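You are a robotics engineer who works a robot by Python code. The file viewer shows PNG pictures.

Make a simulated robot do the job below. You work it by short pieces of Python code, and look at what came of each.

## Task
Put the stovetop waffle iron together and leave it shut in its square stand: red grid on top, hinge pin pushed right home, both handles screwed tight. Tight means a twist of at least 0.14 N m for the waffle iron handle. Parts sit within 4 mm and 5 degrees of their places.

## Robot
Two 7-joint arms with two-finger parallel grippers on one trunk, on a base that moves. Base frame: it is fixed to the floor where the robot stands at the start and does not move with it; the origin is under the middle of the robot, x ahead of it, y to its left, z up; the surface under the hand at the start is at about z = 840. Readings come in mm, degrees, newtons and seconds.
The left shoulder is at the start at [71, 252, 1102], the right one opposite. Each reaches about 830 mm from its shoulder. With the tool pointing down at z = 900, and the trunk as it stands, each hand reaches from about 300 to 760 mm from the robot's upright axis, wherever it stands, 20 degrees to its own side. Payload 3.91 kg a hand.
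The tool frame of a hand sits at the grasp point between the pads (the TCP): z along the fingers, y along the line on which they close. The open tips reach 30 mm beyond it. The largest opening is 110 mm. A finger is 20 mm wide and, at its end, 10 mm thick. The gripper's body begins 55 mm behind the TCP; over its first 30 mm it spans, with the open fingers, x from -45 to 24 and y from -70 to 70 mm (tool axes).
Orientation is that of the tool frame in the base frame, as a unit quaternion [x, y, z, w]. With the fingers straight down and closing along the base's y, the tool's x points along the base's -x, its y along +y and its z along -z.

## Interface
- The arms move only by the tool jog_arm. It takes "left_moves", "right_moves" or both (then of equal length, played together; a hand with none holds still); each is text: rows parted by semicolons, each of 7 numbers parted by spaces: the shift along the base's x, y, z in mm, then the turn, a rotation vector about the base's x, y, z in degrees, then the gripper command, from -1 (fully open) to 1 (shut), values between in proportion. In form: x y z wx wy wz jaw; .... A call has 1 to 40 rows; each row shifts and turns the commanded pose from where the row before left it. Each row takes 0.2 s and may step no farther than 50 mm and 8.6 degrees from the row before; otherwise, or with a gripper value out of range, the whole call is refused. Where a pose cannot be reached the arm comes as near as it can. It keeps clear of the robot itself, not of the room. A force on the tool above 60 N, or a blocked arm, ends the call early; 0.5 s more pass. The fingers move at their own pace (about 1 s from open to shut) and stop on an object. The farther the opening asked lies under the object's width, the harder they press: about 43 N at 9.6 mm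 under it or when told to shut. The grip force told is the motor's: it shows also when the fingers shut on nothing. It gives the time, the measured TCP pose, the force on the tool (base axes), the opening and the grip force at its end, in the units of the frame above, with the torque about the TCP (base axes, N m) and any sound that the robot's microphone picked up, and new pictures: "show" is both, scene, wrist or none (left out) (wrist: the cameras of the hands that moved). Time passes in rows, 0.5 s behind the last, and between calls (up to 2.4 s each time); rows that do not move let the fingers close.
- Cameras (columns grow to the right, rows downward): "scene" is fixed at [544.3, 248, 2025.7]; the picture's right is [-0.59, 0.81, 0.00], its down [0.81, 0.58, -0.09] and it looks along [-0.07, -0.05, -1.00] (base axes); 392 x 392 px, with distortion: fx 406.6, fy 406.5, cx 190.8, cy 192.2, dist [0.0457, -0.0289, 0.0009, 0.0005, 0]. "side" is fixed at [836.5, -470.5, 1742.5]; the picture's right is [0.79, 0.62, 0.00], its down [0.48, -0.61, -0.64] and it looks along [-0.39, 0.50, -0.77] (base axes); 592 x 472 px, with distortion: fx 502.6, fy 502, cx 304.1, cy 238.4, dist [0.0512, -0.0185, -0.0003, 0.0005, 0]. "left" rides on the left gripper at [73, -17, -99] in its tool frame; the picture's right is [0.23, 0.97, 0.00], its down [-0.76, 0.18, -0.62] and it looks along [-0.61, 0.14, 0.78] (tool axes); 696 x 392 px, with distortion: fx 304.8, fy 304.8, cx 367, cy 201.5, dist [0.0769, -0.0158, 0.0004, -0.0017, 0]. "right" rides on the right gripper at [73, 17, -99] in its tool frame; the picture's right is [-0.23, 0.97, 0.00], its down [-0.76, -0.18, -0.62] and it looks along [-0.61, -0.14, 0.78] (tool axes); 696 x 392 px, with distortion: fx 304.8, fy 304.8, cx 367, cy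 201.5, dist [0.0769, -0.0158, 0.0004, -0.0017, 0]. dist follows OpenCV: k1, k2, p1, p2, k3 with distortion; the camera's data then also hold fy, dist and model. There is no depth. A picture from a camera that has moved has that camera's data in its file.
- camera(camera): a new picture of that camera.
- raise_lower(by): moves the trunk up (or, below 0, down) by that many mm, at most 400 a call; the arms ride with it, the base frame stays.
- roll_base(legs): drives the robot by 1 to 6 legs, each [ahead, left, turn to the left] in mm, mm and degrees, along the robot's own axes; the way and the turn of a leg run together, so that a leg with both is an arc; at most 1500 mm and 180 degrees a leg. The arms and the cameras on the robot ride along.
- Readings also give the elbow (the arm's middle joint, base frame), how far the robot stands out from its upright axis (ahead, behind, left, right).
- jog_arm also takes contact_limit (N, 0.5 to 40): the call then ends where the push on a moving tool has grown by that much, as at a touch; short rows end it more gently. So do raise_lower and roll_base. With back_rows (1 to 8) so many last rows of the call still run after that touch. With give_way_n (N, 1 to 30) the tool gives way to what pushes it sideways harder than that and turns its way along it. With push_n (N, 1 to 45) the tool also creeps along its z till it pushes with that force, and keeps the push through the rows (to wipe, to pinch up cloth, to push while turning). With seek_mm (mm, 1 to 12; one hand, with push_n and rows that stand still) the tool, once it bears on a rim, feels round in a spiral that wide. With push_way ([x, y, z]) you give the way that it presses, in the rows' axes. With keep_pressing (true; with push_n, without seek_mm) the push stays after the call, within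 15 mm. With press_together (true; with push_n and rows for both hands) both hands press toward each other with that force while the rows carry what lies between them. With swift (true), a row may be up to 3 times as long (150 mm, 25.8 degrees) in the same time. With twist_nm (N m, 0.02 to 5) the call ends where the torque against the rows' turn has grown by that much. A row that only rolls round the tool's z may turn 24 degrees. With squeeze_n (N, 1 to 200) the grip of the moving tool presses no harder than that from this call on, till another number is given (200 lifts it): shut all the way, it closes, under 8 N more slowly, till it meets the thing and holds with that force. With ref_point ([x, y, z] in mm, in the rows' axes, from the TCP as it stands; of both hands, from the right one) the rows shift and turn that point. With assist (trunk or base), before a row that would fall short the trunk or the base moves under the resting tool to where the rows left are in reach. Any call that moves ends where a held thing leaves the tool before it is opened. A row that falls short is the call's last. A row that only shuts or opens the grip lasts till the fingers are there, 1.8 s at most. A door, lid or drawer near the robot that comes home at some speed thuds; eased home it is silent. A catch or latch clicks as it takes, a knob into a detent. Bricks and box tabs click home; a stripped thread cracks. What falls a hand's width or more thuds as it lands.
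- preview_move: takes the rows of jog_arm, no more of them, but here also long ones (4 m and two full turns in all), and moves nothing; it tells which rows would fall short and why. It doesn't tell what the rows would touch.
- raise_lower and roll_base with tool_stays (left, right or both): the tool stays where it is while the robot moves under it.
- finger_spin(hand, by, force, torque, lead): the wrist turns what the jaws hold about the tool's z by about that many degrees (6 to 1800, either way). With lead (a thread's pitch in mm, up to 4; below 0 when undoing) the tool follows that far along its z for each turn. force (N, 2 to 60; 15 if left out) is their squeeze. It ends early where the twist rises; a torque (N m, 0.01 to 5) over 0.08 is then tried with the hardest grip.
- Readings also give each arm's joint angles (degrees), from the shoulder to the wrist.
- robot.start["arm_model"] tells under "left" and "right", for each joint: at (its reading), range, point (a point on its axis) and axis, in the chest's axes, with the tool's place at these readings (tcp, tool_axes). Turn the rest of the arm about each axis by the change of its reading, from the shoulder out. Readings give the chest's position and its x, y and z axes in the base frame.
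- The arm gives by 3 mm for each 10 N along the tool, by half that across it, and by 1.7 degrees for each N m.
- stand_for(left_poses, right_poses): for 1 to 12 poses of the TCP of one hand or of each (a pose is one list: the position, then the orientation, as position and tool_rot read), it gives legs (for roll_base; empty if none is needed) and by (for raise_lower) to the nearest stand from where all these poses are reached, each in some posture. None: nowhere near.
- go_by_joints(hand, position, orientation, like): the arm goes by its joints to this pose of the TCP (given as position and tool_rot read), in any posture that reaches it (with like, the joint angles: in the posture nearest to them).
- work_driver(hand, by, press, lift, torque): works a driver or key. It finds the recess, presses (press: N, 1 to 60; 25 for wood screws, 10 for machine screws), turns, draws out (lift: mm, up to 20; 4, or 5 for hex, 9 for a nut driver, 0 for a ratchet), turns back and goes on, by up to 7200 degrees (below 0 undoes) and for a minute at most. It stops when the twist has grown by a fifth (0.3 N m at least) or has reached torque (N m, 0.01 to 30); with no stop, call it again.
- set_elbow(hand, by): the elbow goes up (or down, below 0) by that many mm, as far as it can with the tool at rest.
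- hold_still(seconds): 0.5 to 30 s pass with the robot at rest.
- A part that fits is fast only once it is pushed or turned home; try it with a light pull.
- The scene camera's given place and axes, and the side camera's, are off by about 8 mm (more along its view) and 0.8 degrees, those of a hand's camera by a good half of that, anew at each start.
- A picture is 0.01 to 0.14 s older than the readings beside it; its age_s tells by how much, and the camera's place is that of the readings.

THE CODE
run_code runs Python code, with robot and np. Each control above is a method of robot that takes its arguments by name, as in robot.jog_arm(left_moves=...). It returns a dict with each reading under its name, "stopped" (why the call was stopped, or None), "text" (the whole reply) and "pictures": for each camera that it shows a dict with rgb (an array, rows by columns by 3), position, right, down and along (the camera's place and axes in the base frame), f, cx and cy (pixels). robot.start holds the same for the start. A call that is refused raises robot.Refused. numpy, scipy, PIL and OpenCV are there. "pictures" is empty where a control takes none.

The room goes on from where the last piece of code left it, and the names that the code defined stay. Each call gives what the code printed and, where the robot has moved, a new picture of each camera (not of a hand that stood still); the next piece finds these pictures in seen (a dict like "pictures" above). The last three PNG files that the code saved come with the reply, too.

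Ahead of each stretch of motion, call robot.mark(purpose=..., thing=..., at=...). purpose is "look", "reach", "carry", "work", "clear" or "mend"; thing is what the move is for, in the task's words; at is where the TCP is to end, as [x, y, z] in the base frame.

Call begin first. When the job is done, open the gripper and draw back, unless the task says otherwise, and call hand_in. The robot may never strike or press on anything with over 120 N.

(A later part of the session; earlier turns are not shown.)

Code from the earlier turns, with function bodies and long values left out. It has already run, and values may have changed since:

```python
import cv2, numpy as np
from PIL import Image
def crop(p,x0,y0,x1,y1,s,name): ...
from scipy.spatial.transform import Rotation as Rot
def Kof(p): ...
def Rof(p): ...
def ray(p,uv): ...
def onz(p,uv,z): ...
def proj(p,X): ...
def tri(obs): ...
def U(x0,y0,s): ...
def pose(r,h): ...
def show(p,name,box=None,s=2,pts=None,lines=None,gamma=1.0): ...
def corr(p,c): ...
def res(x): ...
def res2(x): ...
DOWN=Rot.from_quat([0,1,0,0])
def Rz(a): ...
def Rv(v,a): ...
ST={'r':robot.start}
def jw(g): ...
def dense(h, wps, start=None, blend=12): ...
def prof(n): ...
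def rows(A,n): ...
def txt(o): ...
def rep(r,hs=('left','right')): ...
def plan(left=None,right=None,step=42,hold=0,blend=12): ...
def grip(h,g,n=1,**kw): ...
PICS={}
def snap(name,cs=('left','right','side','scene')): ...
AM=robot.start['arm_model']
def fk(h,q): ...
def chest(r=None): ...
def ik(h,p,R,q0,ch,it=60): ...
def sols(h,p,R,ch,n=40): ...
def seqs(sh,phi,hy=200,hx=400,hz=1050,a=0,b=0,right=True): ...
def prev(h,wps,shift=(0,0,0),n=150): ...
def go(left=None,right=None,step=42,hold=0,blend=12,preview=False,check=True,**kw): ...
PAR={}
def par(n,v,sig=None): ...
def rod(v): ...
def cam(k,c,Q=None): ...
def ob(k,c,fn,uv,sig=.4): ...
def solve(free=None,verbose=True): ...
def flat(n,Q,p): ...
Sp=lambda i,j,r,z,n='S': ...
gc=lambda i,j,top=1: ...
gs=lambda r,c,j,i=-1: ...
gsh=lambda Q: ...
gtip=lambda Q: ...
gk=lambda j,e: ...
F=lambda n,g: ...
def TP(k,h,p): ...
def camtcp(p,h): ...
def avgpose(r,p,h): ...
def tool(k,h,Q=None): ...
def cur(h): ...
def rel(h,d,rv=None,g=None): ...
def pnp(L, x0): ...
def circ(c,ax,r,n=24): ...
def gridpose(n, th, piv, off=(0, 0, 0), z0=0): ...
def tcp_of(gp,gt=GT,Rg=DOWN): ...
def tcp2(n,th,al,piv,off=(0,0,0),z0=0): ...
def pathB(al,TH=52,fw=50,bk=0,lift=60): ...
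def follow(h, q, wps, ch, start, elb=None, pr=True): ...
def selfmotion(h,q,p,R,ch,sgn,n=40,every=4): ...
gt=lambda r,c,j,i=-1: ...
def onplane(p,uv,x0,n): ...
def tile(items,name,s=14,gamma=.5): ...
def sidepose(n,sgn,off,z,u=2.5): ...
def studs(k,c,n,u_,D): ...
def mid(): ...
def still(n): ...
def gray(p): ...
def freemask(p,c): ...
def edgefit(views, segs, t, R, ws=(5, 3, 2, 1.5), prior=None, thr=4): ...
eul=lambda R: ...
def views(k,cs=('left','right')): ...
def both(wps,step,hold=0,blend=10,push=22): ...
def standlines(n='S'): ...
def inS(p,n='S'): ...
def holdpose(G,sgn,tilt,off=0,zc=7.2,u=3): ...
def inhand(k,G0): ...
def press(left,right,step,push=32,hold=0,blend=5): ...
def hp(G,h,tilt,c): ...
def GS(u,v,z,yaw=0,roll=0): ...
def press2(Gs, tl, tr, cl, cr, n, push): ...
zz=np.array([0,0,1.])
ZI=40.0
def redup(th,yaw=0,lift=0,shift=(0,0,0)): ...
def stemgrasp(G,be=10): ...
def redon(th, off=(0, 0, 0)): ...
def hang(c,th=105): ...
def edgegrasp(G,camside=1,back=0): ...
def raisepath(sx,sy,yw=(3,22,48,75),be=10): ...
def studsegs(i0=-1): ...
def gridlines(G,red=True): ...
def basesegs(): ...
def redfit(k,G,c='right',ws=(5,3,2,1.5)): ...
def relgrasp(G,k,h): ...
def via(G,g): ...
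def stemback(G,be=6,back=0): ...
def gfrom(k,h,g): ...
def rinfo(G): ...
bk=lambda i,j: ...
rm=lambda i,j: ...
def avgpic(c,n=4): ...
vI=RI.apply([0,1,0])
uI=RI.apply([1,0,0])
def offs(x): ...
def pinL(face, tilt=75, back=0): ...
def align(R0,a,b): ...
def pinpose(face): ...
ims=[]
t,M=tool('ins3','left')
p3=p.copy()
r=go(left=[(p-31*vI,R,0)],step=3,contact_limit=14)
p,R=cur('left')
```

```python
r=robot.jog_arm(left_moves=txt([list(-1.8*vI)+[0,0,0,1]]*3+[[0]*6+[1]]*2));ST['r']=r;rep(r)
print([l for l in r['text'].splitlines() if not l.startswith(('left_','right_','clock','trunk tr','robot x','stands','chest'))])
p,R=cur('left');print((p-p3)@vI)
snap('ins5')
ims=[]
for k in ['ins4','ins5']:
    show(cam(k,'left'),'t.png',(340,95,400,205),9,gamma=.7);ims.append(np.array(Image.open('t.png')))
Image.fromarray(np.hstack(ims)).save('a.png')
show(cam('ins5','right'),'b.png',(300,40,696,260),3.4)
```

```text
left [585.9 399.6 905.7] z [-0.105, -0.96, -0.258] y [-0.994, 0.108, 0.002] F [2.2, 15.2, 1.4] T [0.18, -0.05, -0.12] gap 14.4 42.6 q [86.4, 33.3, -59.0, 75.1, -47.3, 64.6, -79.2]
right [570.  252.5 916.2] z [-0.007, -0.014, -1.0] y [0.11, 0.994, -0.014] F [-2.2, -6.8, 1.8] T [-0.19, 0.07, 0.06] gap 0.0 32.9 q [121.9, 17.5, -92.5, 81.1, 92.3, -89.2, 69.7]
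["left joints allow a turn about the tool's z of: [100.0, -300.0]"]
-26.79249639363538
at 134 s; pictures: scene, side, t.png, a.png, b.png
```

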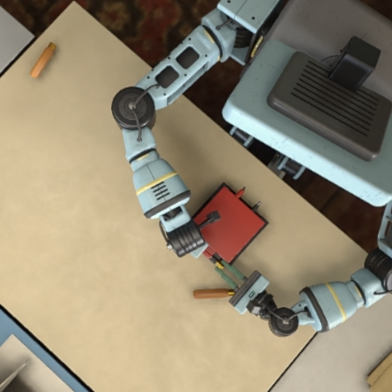

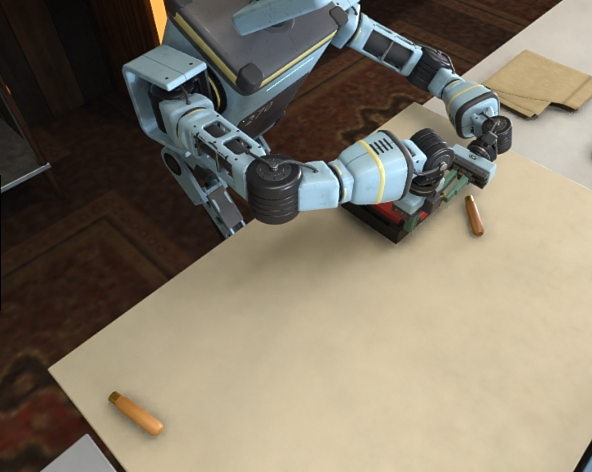

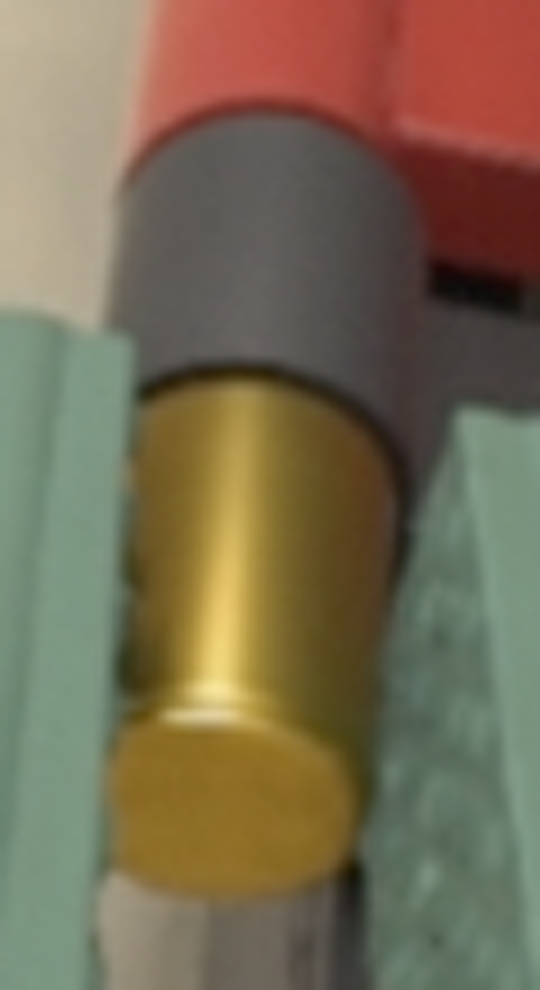

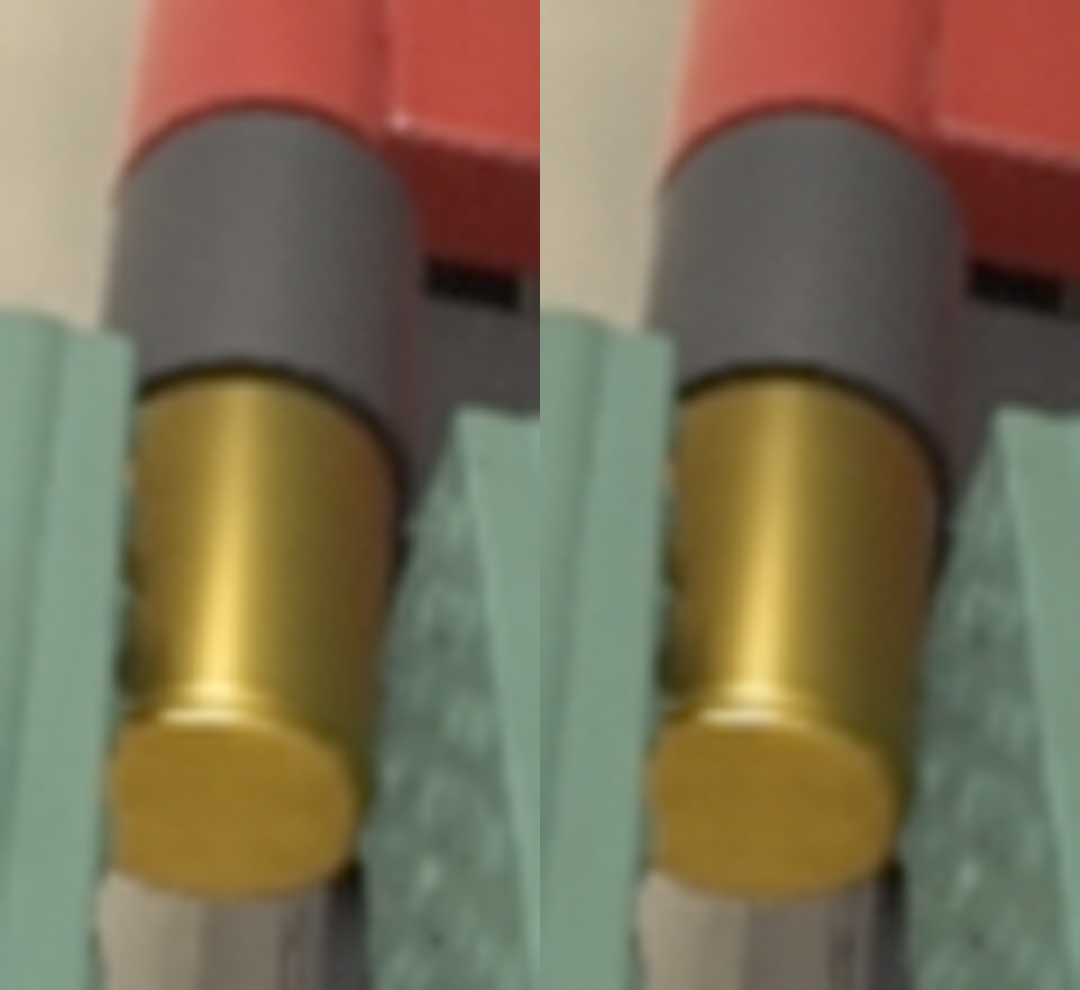

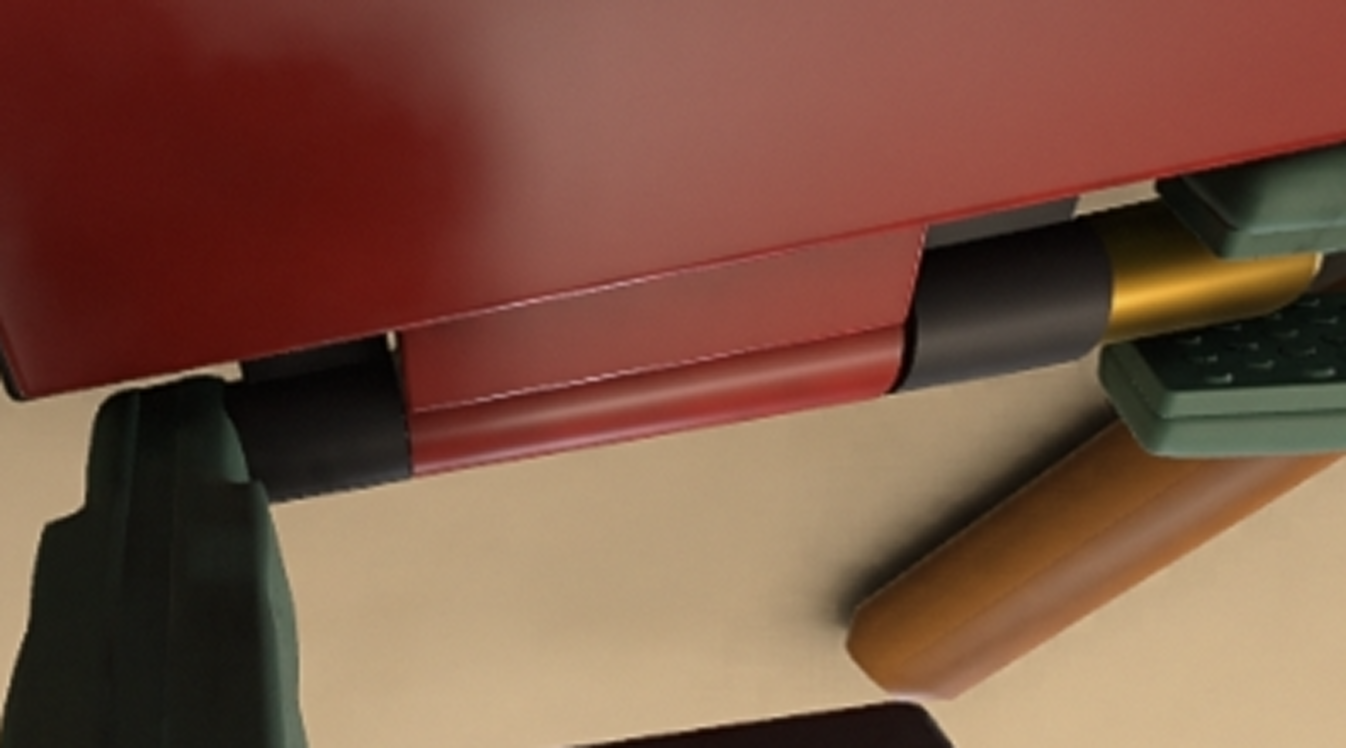

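```python
def extra(r): print([l for l in r['text'].splitlines() if not l.startswith(('left_','right_','clock','trunk tr','robot x','stands','chest'))])
r=robot.jog_arm(left_moves=txt([list(3.7*vI)+[0,0,0,1]]*3+[[0]*6+[1]]*3));ST['r']=r;rep(r);extra(r)
p,R=cur('left');print((p-p3)@vI)
snap('ins6')
def crop(k,c,box,s,**kw):
    show(cam(k,c),'/tmp/t.bmp',box,s,**kw);return np.array(Image.open('/tmp/t.bmp'))
Image.fromarray(np.hstack([crop(k,'left',(340,95,400,205),9,gamma=.7) for k in ['ins5','ins6']])).save('a.png')
Image.fromarray(np.vstack([crop(k,'right',(540,80,696,170),6,gamma=.7) for k in ['ins5','ins6']])).save('b.png')
```

```text
left [584.9 401.  904.9] z [-0.107, -0.962, -0.253] y [-0.994, 0.109, 0.003] F [0.3, 0.2, 1.0] T [-0.01, -0.02, 0.03] gap 14.4 43.0 q [86.1, 33.5, -58.6, 74.9, -46.9, 65.0, -79.7]
right [571.  251.5 916.3] z [-0.004, -0.006, -1.0] y [0.11, 0.994, -0.006] F [0.0, -2.7, 0.7] T [-0.1, 0.0, 0.04] gap 0.0 33.2 q [121.8, 17.4, -92.4, 81.0, 92.3, -89.0, 69.7]
["left joints allow a turn about the tool's z of: [100.0, -300.0]"]
-25.2720027539295
at 136 s; pictures: scene, side, a.png, b.png
```

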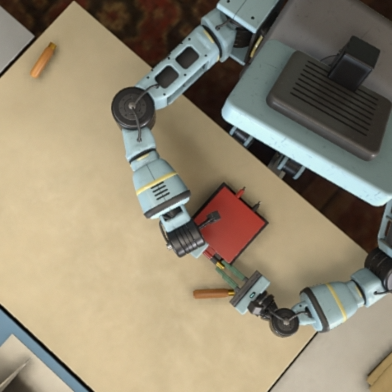

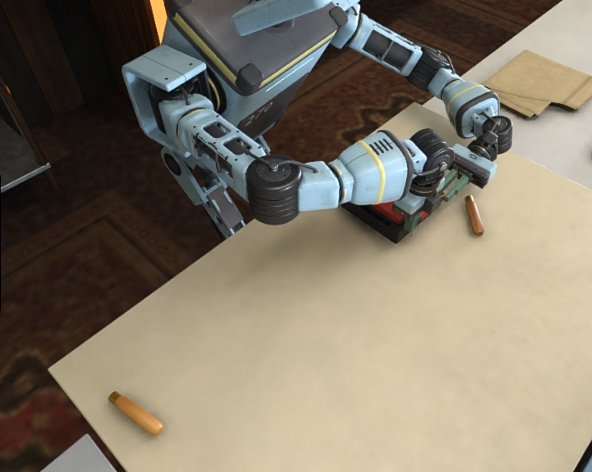

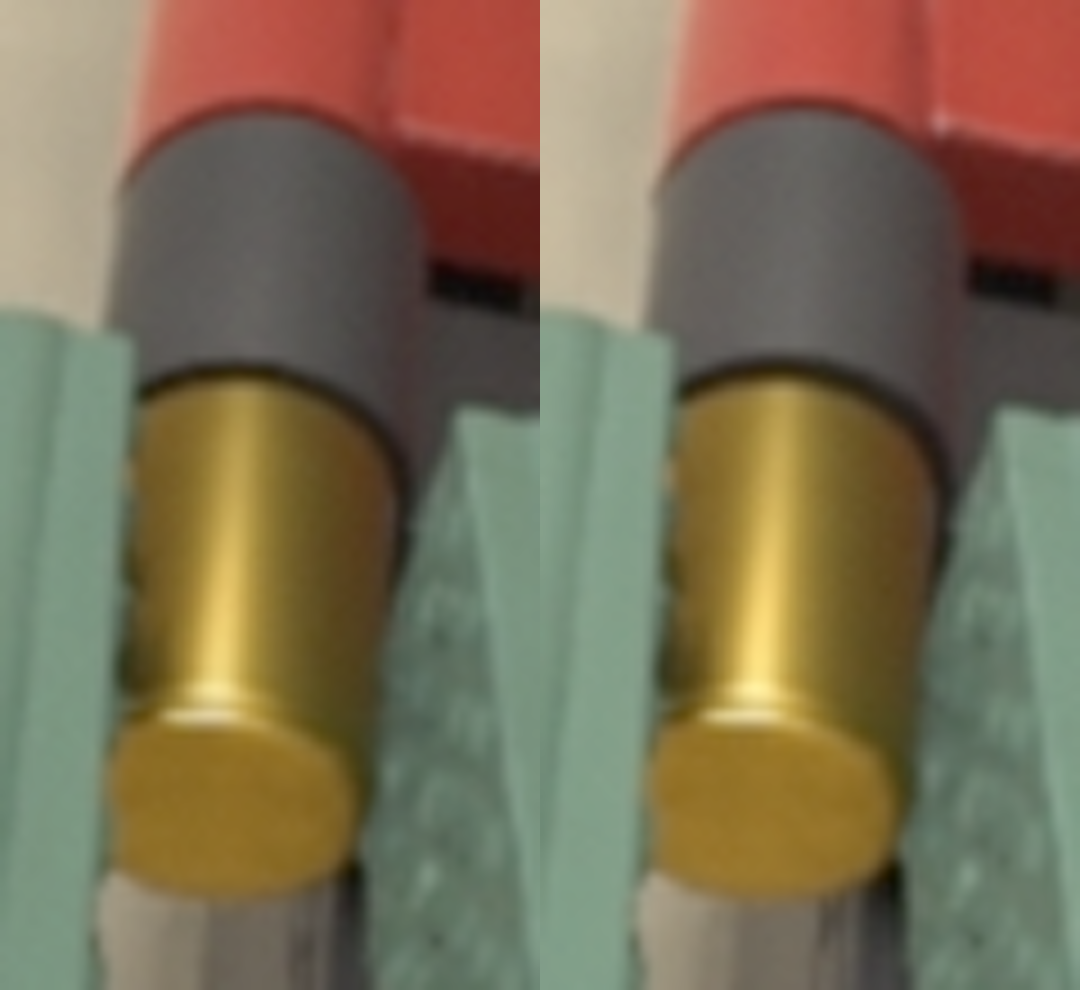

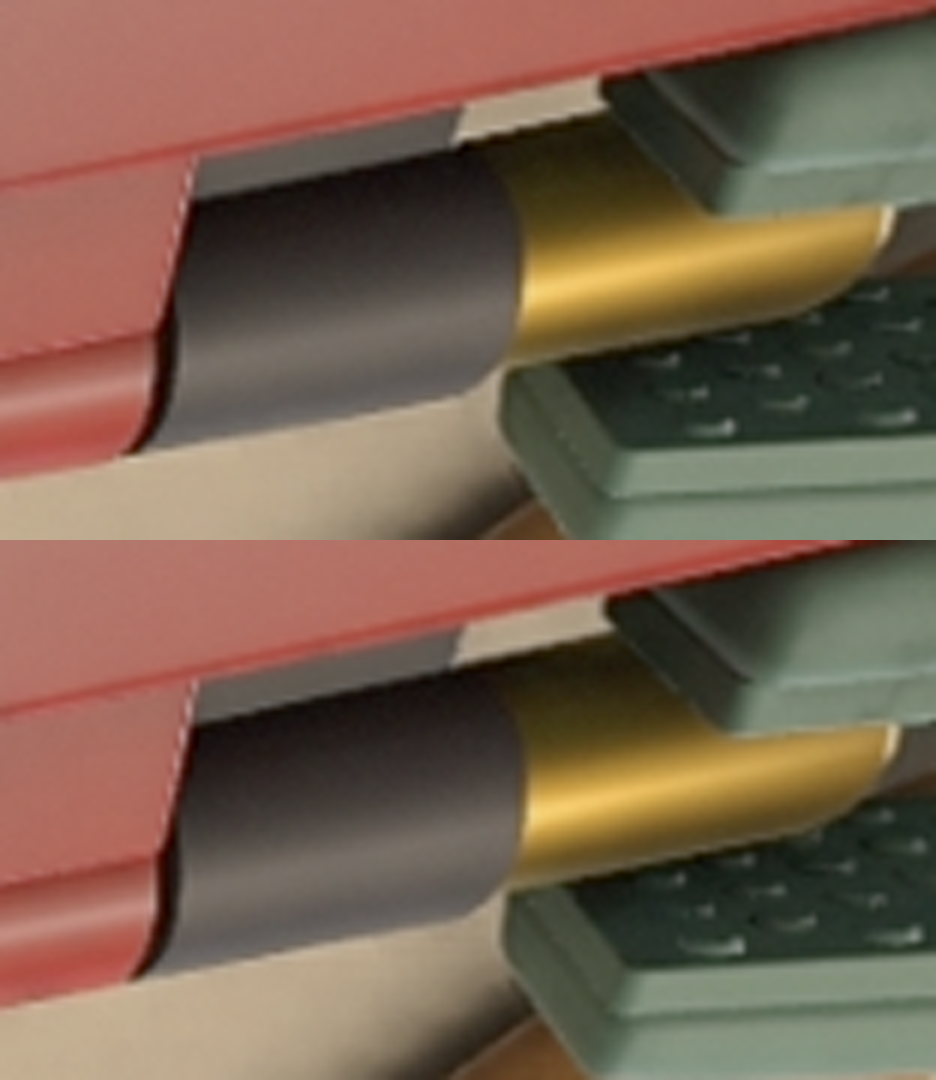

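```python
r=robot.jog_arm(left_moves=txt([list(1.2*vI)+[0,0,0,1]]*2+[[0]*6+[1]]*3));ST['r']=r;rep(r);extra(r)
p,R=cur('left');print((p-p3)@vI)
snap('ins7')
Image.fromarray(np.hstack([crop(k,'left',(340,95,400,205),9,gamma=.7) for k in ['ins5','ins7']])).save('a.png')
Image.fromarray(np.vstack([crop(k,'right',(540,80,696,170),6,gamma=.7) for k in ['ins5','ins7']])).save('b.png')
```

```text
left [586.8 404.2 907.1] z [-0.107, -0.962, -0.253] y [-0.994, 0.109, 0.003] F [0.1, 0.4, 0.0] T [0.03, 0.02, 0.0] gap 14.4 42.9 q [86.1, 33.7, -58.5, 74.7, -46.8, 65.4, -79.8]
right [571.1 251.8 916.4] z [-0.002, -0.006, -1.0] y [0.11, 0.994, -0.006] F [0.8, -3.3, 0.0] T [-0.04, -0.01, 0.02] gap 0.0 33.5 q [121.8, 17.3, -92.4, 81.0, 92.3, -88.9, 69.7]
["left joints allow a turn about the tool's z of: [100.0, -300.0]"]
-22.031529065144174
at 137 s; pictures: scene, side, a.png, b.png
```

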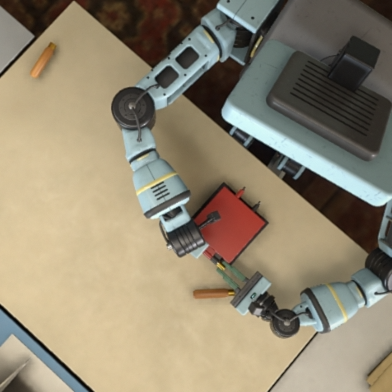

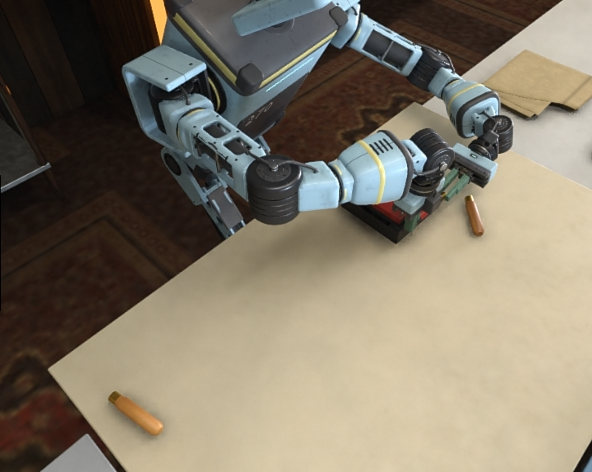

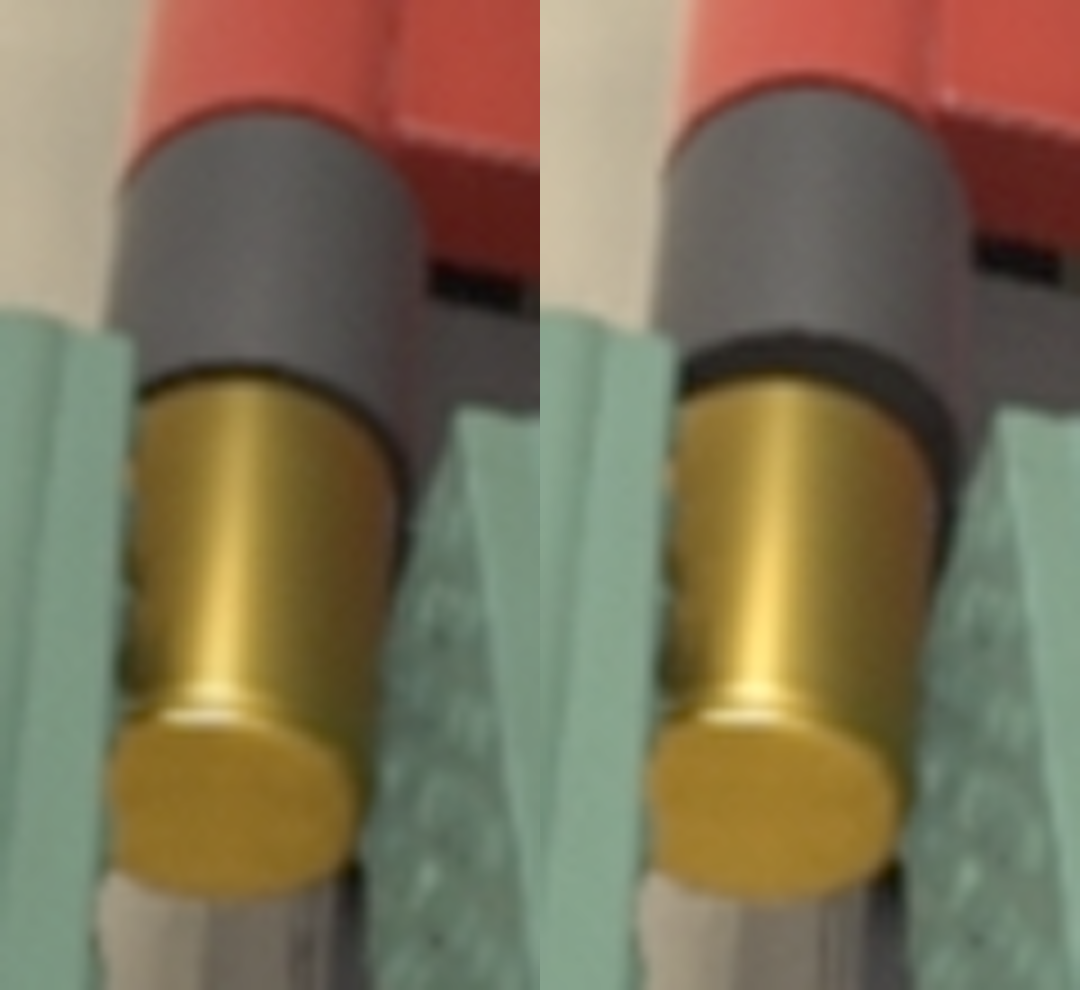

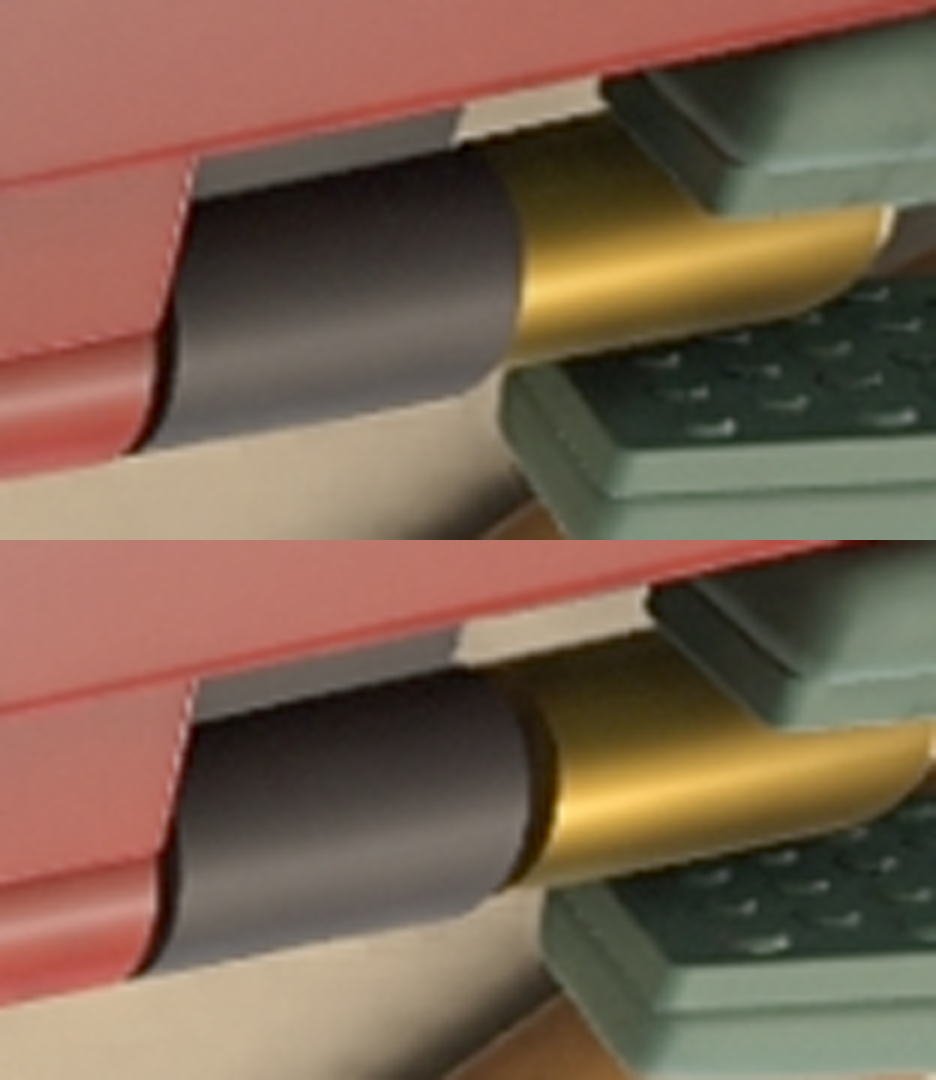

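```python
L=[list(-3*vI)+[0,0,0,1]]*6+[[0]*6+[1]]*3
Rr_=[[0]*6+[1]]+[list(1.2*vI)+[0,0,0,1]]*5+[[0]*6+[1]]*3
r=robot.jog_arm(left_moves=txt(L),right_moves=txt(Rr_));ST['r']=r;rep(r);extra(r)
p,R=cur('left');print((p-p3)@vI)
snap('ins8')
Image.fromarray(np.hstack([crop(k,'left',(340,95,400,205),9,gamma=.7) for k in ['ins5','ins8']])).save('a.png')
Image.fromarray(np.vstack([crop(k,'right',(540,80,696,170),6,gamma=.7) for k in ['ins5','ins8']])).save('b.png')
```

```text
left [586.6 397.1 905.7] z [-0.102, -0.959, -0.264] y [-0.995, 0.104, 0.004] F [3.0, 24.5, -0.8] T [0.29, -0.06, -0.2] gap 14.5 43.1 q [86.5, 33.1, -58.9, 75.1, -47.9, 64.4, -78.7]
right [571.5 251.1 916.5] z [-0.008, -0.03, -1.0] y [0.112, 0.993, -0.03] F [-5.2, -18.9, 1.1] T [-0.38, 0.05, 0.03] gap 0.0 32.7 q [121.9, 16.7, -92.7, 80.1, 92.3, -90.0, 69.6]
["left joints allow a turn about the tool's z of: [100.0, -300.0]", "right joints allow a turn about the tool's z of: [100.0, -240.0]"]
-28.85080513959499
at 139 s; pictures: scene, left, side, a.png, b.png
```

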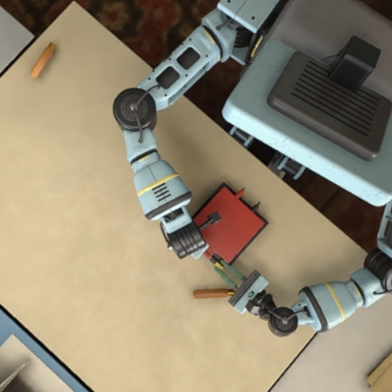

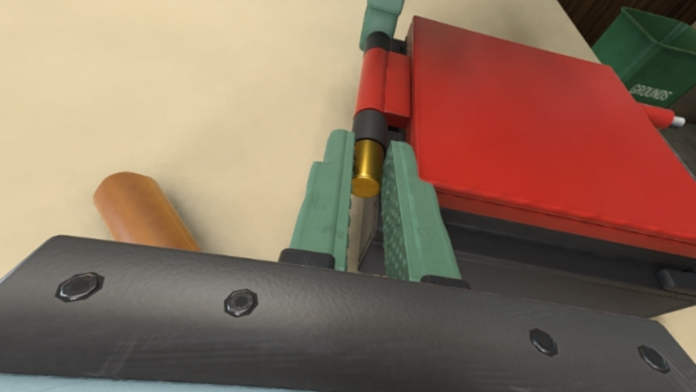

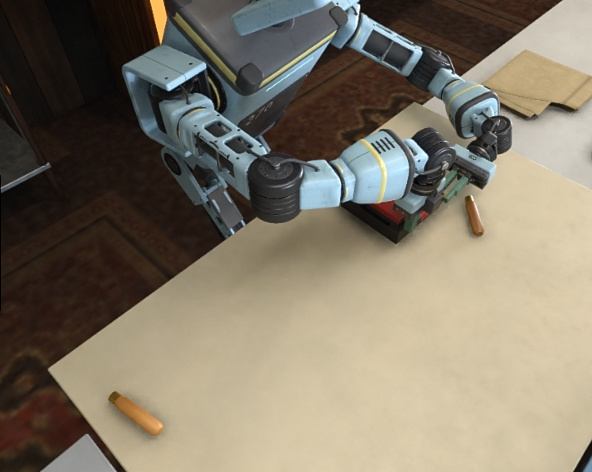

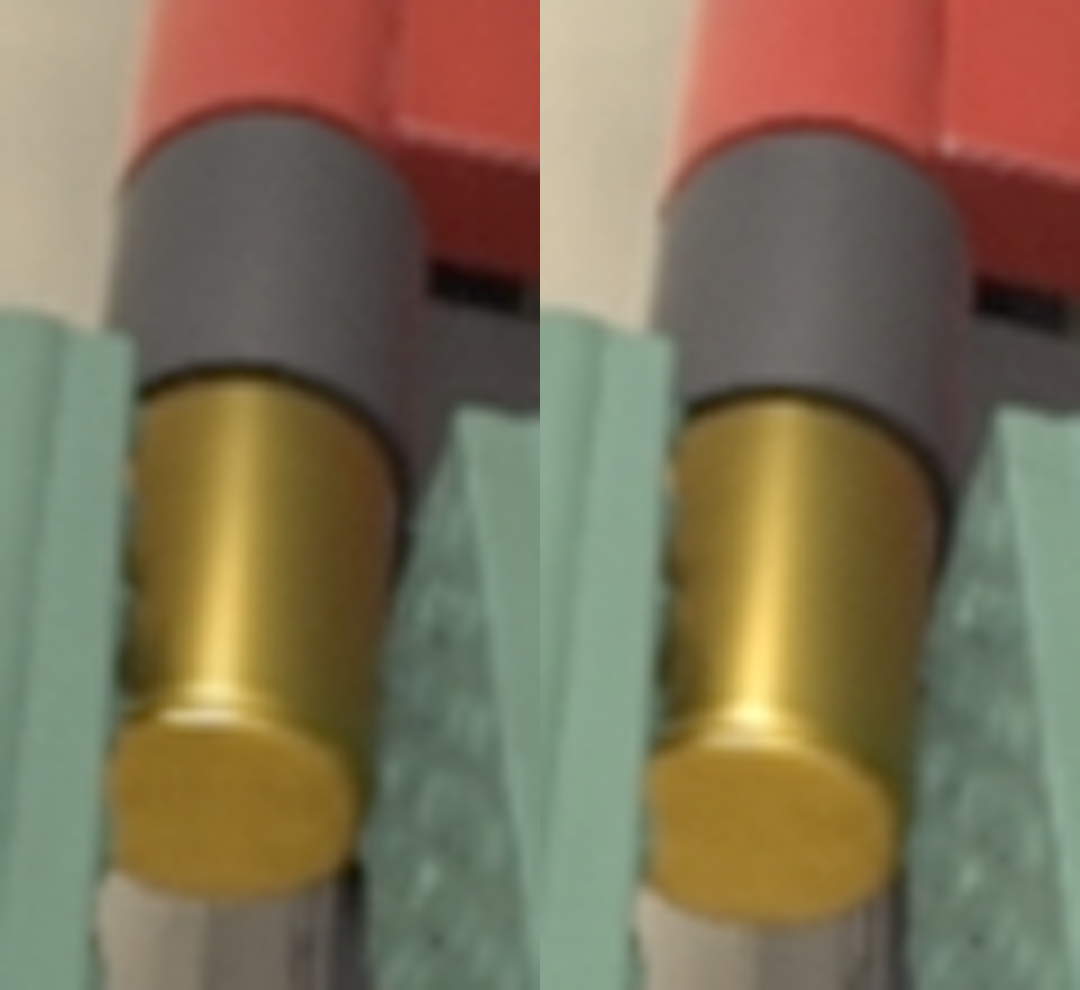

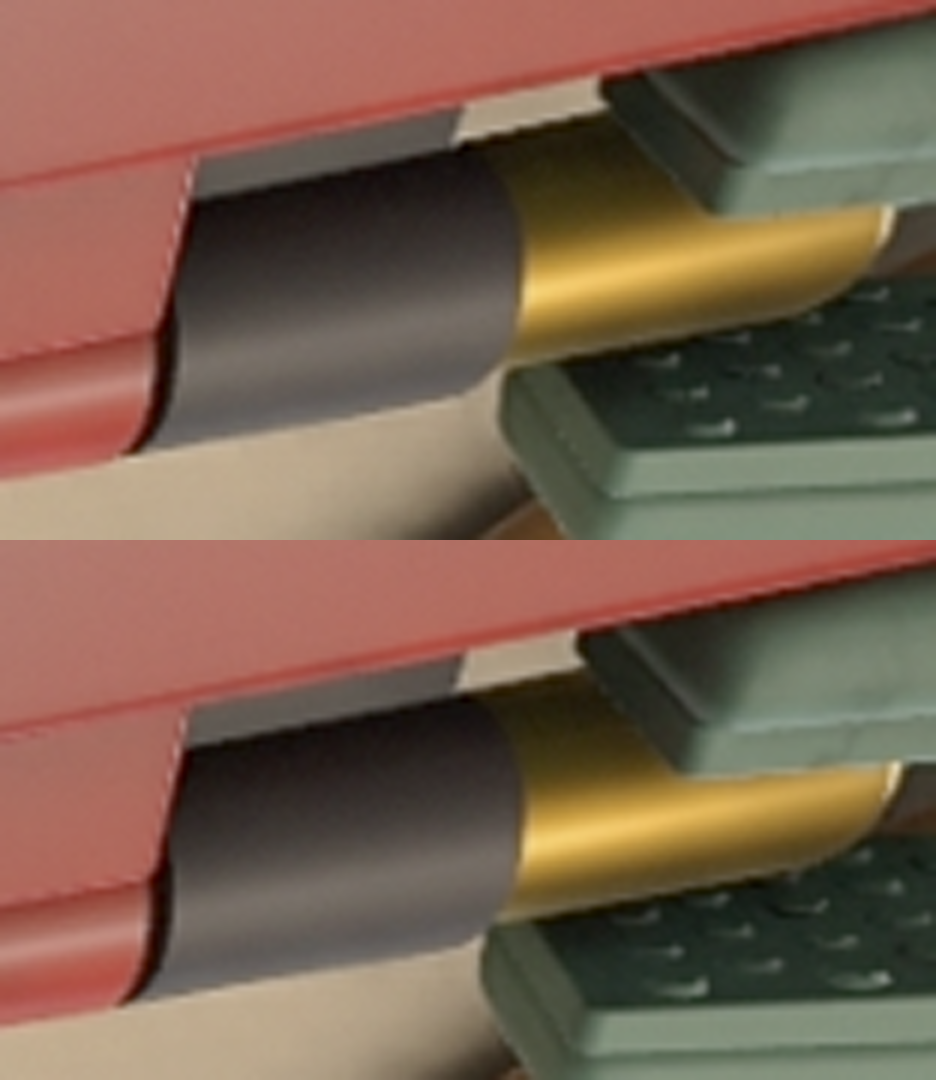

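```python
print([l for l in robot.start['text'].splitlines() if l.startswith(('stands','robot x','chest'))])
print({h:[j['range'] for j in (robot.start['arm_model'][h]['joints'] if 'joints' in robot.start['arm_model'][h] else [])] for h in ['left','right']})
def foot(x,y,a,z=0): 
    return [np.array([x,y,z])+Rz(a).apply([u,v,0]) for u,v in [(345,300),(345,-300),(-302,-300),(-302,300),(345,300)]]
show(cam('start','side'),'a.png',(0,0,592,330),2.4,lines=[foot(-68,206,40),foot(0,0,0)],gamma=.6)
show(cam('start','scene'),'b.png',None,2.6,lines=[foot(-68,206,40),foot(0,0,0)],gamma=.6)
show(cam('ins8','side'),'c.png',(0,0,592,330),2.4,lines=[foot(-68,206,40),foot(9,316,0)],gamma=.6)
print(list(PICS))
```

```text
['robot x, y, heading: [1.7, 1.3, -0.2]', 'stands out: [482.0, 302.0, 610.0, 342.0]', 'chest position: [52.6, -0.2, 1112.2]', 'chest axes: [[0.8693, 0.0, -0.4943], [0.0, 1.0, 0.0], [0.4943, 0.0, 0.8693]]']
{'left': [], 'right': []}
['start', 'preB', 'rolled', 'preB2', 'atB', 'atB2', 'gripB', 'liftB', 'preK', 'atK', 'gripK', 'hangK', 'preH', 'atH', 'preSq', 'sq', 'sq2', 'overS', 'lean', 'preSq2', 'sq3', 'sq4', 'sq5', 'sq6', 'sq7', 'seated', 'preR', 'atR', 'gripR', 'upR', 'hangR', 'edgeR', 'edgeR2', 'overI', 'onI', 'stem2', 'stem3', 'shut', 'shut2', 'prePin', 'gripPin', 'hoPin', 'hoPin2', 'preIns', 'ins1', 'ins2', 'ins3', 'ins4', 'ins5', 'ins6', 'ins7', 'ins8']
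at 139 s; pictures: a.png, b.png, c.png
```

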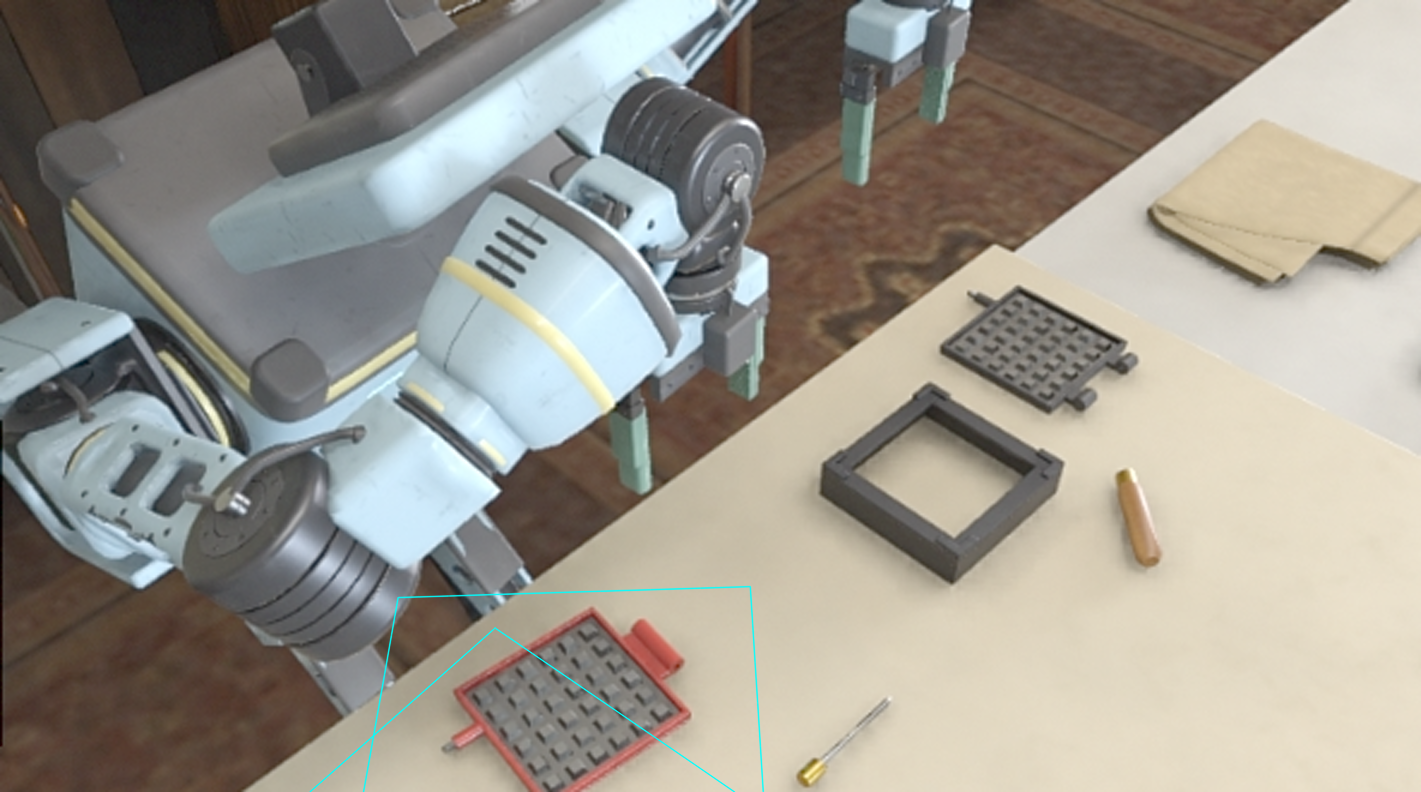

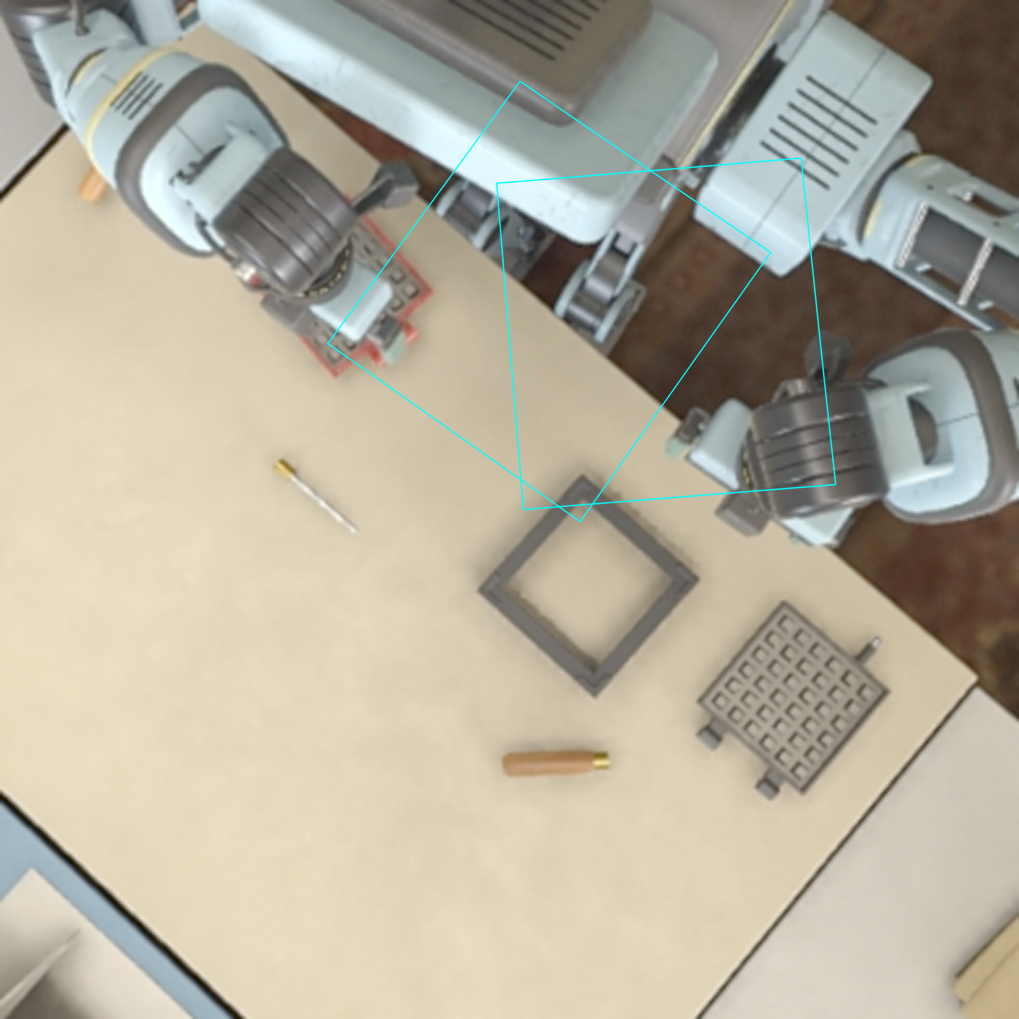

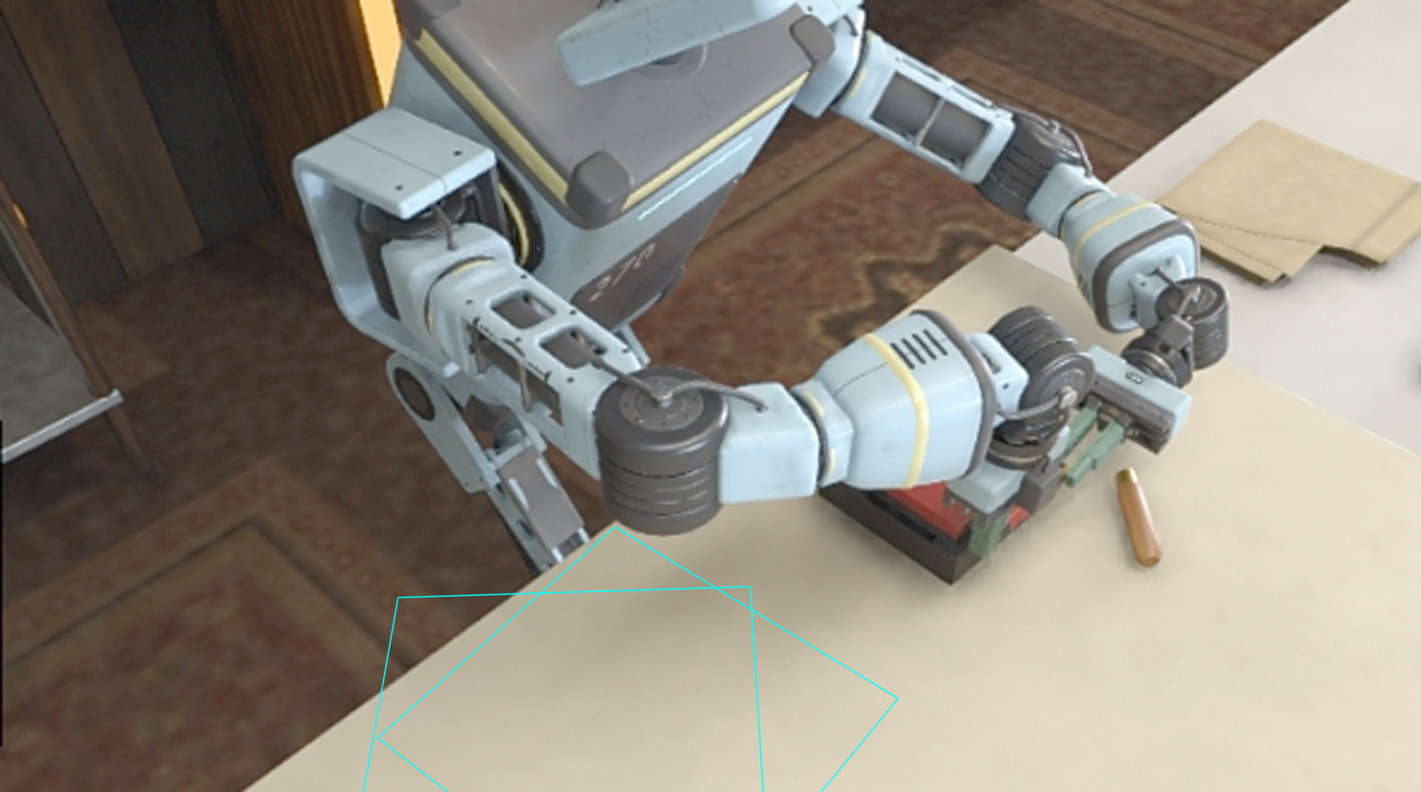

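```python
print({h:AM[h]['range'] for h in AM})
def basenow():
    return np.array(ST['r']['robot x, y, heading'],float)
def emu(Bn,B0=None):
    B0=basenow() if B0 is None else B0
    Q=Rz(B0[2]-Bn[2])
    return lambda p,R,*g:(np.array([B0[0],B0[1],0])+Q.apply(np.array(p,float)-[Bn[0],Bn[1],0]),Q*R,*g)
def down(head): return Rz(head-180)*DOWN   # tool x at this heading
H1f=np.array([622.2,455.4,852.3]);H1e=np.array([695.1,363.7,852.3]);d1=(H1f-H1e)/np.linalg.norm(H1f-H1e);h1=np.degrees(np.arctan2(d1[1],d1[0]))
H2f=np.array([335,-402,852.3]);H2e=np.array([455,-389,852.3]);d2=(H2f-H2e)/np.linalg.norm(H2f-H2e);h2=np.degrees(np.arctan2(d2[1],d2[0]))%360
RL=Rot.from_matrix(np.array([zz,-vI,uI]).T)
stB=flat('I',PAR,(-112,29.8,ZI+7));stR=flat('I',PAR,(-112,-29.3,ZI+20.5))
def keyposes():
    return dict(right=[('H1',H1f-42*d1+20*zz,down(h1)),('B',stB-42*uI+20*zz,down(-6.5)),('H2',H2f-42*d2+20*zz,down(h2)),('R',stR-42*uI+20*zz,down(-6.5))],
      left=[('Bpre',stB-165*uI,RL),('B',stB-110*uI,RL),('Rpre',stR-165*uI,RL),('R',stR-110*uI,RL)])
for Bn in [(-68,206,40),(-80,220,35),(-70,220,50)]:
    E=emu(Bn);print(Bn)
    for h,K in keyposes().items():
        for n,p,R in K:
            print(' ',h,n,sols(h,*E(p,R),chest(),25))
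```

```text
{'left': [[-66.0, 170.0], [-23.0, 147.0], [-147.0, 147.0], [2.0, 144.0], [-164.0, 164.0], [-115.0, 115.0], [-172.0, 172.0]], 'right': [[-66.0, 170.0], [-23.0, 147.0], [-147.0, 147.0], [2.0, 144.0], [-164.0, 164.0], [-115.0, 115.0], [-172.0, 172.0]]}
(-68, 206, 40)
  right H1 {1: (23, [111.0, 23.0, -74.0, 42.0, -105.0, 92.0, -71.0], [396.0, -42.0, 1060.0]), 0: (22, [110.0, 23.0, -72.0, 42.0, 74.0, -93.0, 109.0], [396.0, -42.0, 1057.0])}
  right B {1: (0, [91.0, 31.0, -59.0, 122.0, -104.0, 115.0, 127.0], [351.0, -86.0, 973.0]), 0: (0, [91.0, 31.0, -59.0, 122.0, 76.0, -115.0, -53.0], [351.0, -86.0, 973.0])}
  right H2 {0: (19, [95.0, 60.0, 105.0, 86.0, -78.0, -96.0, -113.0], [204.0, -241.0, 1037.0]), 1: (27, [4.0, 120.0, -105.0, 86.0, 52.0, 53.0, 77.0], [135.0, -240.0, 1232.0])}
  right R {1: (8, [-30.0, 139.0, 58.0, 133.0, -80.0, 67.0, 130.0], [321.0, -135.0, 1224.0]), 0: (0, [90.0, 40.0, -56.0, 133.0, 82.0, -115.0, -49.0], [327.0, -130.0, 983.0])}
  left Bpre {0: (7, [49.0, 31.0, -80.0, 137.0, -46.0, -45.0, -115.0], [188.0, 715.0, 821.0]), 1: (0, [-12.0, -23.0, -25.0, 137.0, -133.0, 48.0, -77.0], [-100.0, 426.0, 859.0])}
  left B {0: (15, [60.0, 24.0, -83.0, 129.0, -42.0, -48.0, -111.0], [243.0, 677.0, 830.0]), 1: (0, [-2.0, -23.0, -29.0, 129.0, -141.0, 42.0, -68.0], [-54.0, 424.0, 832.0])}
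  left Rpre {0: (7, [47.0, 22.0, -86.0, 137.0, -49.0, -53.0, -121.0], [181.0, 663.0, 797.0]), 1: (5, [10.0, 9.0, -56.0, 137.0, 159.0, 28.0, 7.0], [-12.0, 596.0, 782.0])}
  left R {0: (15, [58.0, 15.0, -87.0, 129.0, -44.0, -56.0, -116.0], [237.0, 627.0, 811.0]), 1: (2, [17.0, 1.0, -56.0, 129.0, 162.0, 30.0, 6.0], [26.0, 551.0, 772.0])}
(-80, 220, 35)
  right H1 {1: (16, [112.0, 7.0, -58.0, 18.0, -121.0, 91.0, -85.0], [414.0, 47.0, 1071.0]), 0: (16, [108.0, 2.0, -11.0, 18.0, 12.0, -96.0, 89.0], [413.0, 60.0, 1061.0])}
  right B {1: (0, [92.0, 28.0, -60.0, 118.0, -105.0, 115.0, 122.0], [361.0, -68.0, 973.0]), 0: (0, [92.0, 28.0, -60.0, 118.0, 75.0, -115.0, -58.0], [361.0, -68.0, 973.0])}
  right H2 {0: (23, [105.0, 55.0, 99.0, 83.0, -81.0, -92.0, -110.0], [241.0, -227.0, 1056.0]), 1: (24, [-3.0, 123.0, -94.0, 83.0, 48.0, 53.0, 82.0], [164.0, -232.0, 1233.0])}
  right R {1: (3, [-29.0, 144.0, 57.0, 129.0, -78.0, 65.0, 124.0], [331.0, -113.0, 1236.0]), 0: (0, [92.0, 37.0, -57.0, 129.0, 81.0, -115.0, -54.0], [338.0, -115.0, 984.0])}
  left Bpre {0: (7, [49.0, 31.0, -81.0, 137.0, -50.0, -50.0, -113.0], [184.0, 713.0, 819.0]), 1: (2, [13.0, 14.0, -48.0, 137.0, 162.0, 26.0, 14.0], [7.0, 629.0, 782.0])}
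  left B {0: (15, [56.0, 24.0, -80.0, 129.0, -44.0, -51.0, -112.0], [227.0, 677.0, 821.0]), 1: (0, [-3.0, -23.0, -29.0, 129.0, -144.0, 38.0, -66.0], [-59.0, 424.0, 835.0])}
  left Rpre {0: (8, [48.0, 21.0, -87.0, 136.0, -53.0, -59.0, -120.0], [183.0, 657.0, 796.0]), 1: (8, [5.0, 6.0, -54.0, 136.0, 155.0, 26.0, 6.0], [-38.0, 576.0, 790.0])}
  left R {0: (16, [55.0, 15.0, -85.0, 128.0, -46.0, -59.0, -117.0], [224.0, 624.0, 804.0]), 1: (6, [13.0, -1.0, -53.0, 128.0, 158.0, 29.0, 6.0], [6.0, 536.0, 777.0])}
(-70, 220, 50)
  right H1 {1: (20, [103.0, 46.0, -67.0, 65.0, -105.0, 95.0, -63.0], [324.0, -159.0, 1042.0]), 0: (17, [99.0, 45.0, -59.0, 65.0, 70.0, -98.0, 116.0], [324.0, -154.0, 1028.0])}
  right B {1: (10, [-32.0, 131.0, 57.0, 134.0, -84.0, 70.0, 135.0], [298.0, -171.0, 1200.0]), 0: (0, [83.0, 46.0, -50.0, 134.0, 80.0, -115.0, -47.0], [293.0, -160.0, 971.0])}
  right H2 {0: (17, [77.0, 80.0, 130.0, 73.0, -83.0, -90.0, -112.0], [92.0, -269.0, 1065.0]), 1: (29, [-17.0, 98.0, -118.0, 73.0, 80.0, 77.0, 69.0], [85.0, -270.0, 1125.0])}
  right R {}
  left Bpre {0: (13, [61.0, 23.0, -90.0, 131.0, -42.0, -45.0, -112.0], [247.0, 668.0, 829.0]), 1: (0, [-10.0, -23.0, -33.0, 131.0, -136.0, 50.0, -76.0], [-90.0, 422.0, 854.0])}
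  left B {0: (22, [68.0, 15.0, -91.0, 122.0, -39.0, -47.0, -107.0], [287.0, 624.0, 843.0]), 1: (5, [15.0, -7.0, -47.0, 122.0, -159.0, 31.0, -34.0], [18.0, 504.0, 779.0])}
  left Rpre {0: (13, [56.0, 14.0, -93.0, 131.0, -43.0, -53.0, -119.0], [227.0, 621.0, 805.0]), 1: (0, [-21.0, -23.0, -42.0, 131.0, -140.0, 45.0, -83.0], [-134.0, 419.0, 894.0])}
  left R {0: (22, [61.0, 7.0, -92.0, 122.0, -40.0, -52.0, -116.0], [257.0, 579.0, 817.0]), 1: (2, [2.0, -15.0, -51.0, 122.0, -162.0, 32.0, -46.0], [-47.0, 461.0, 812.0])}
at 139 s; pictures: none, as the robot has not moved
```

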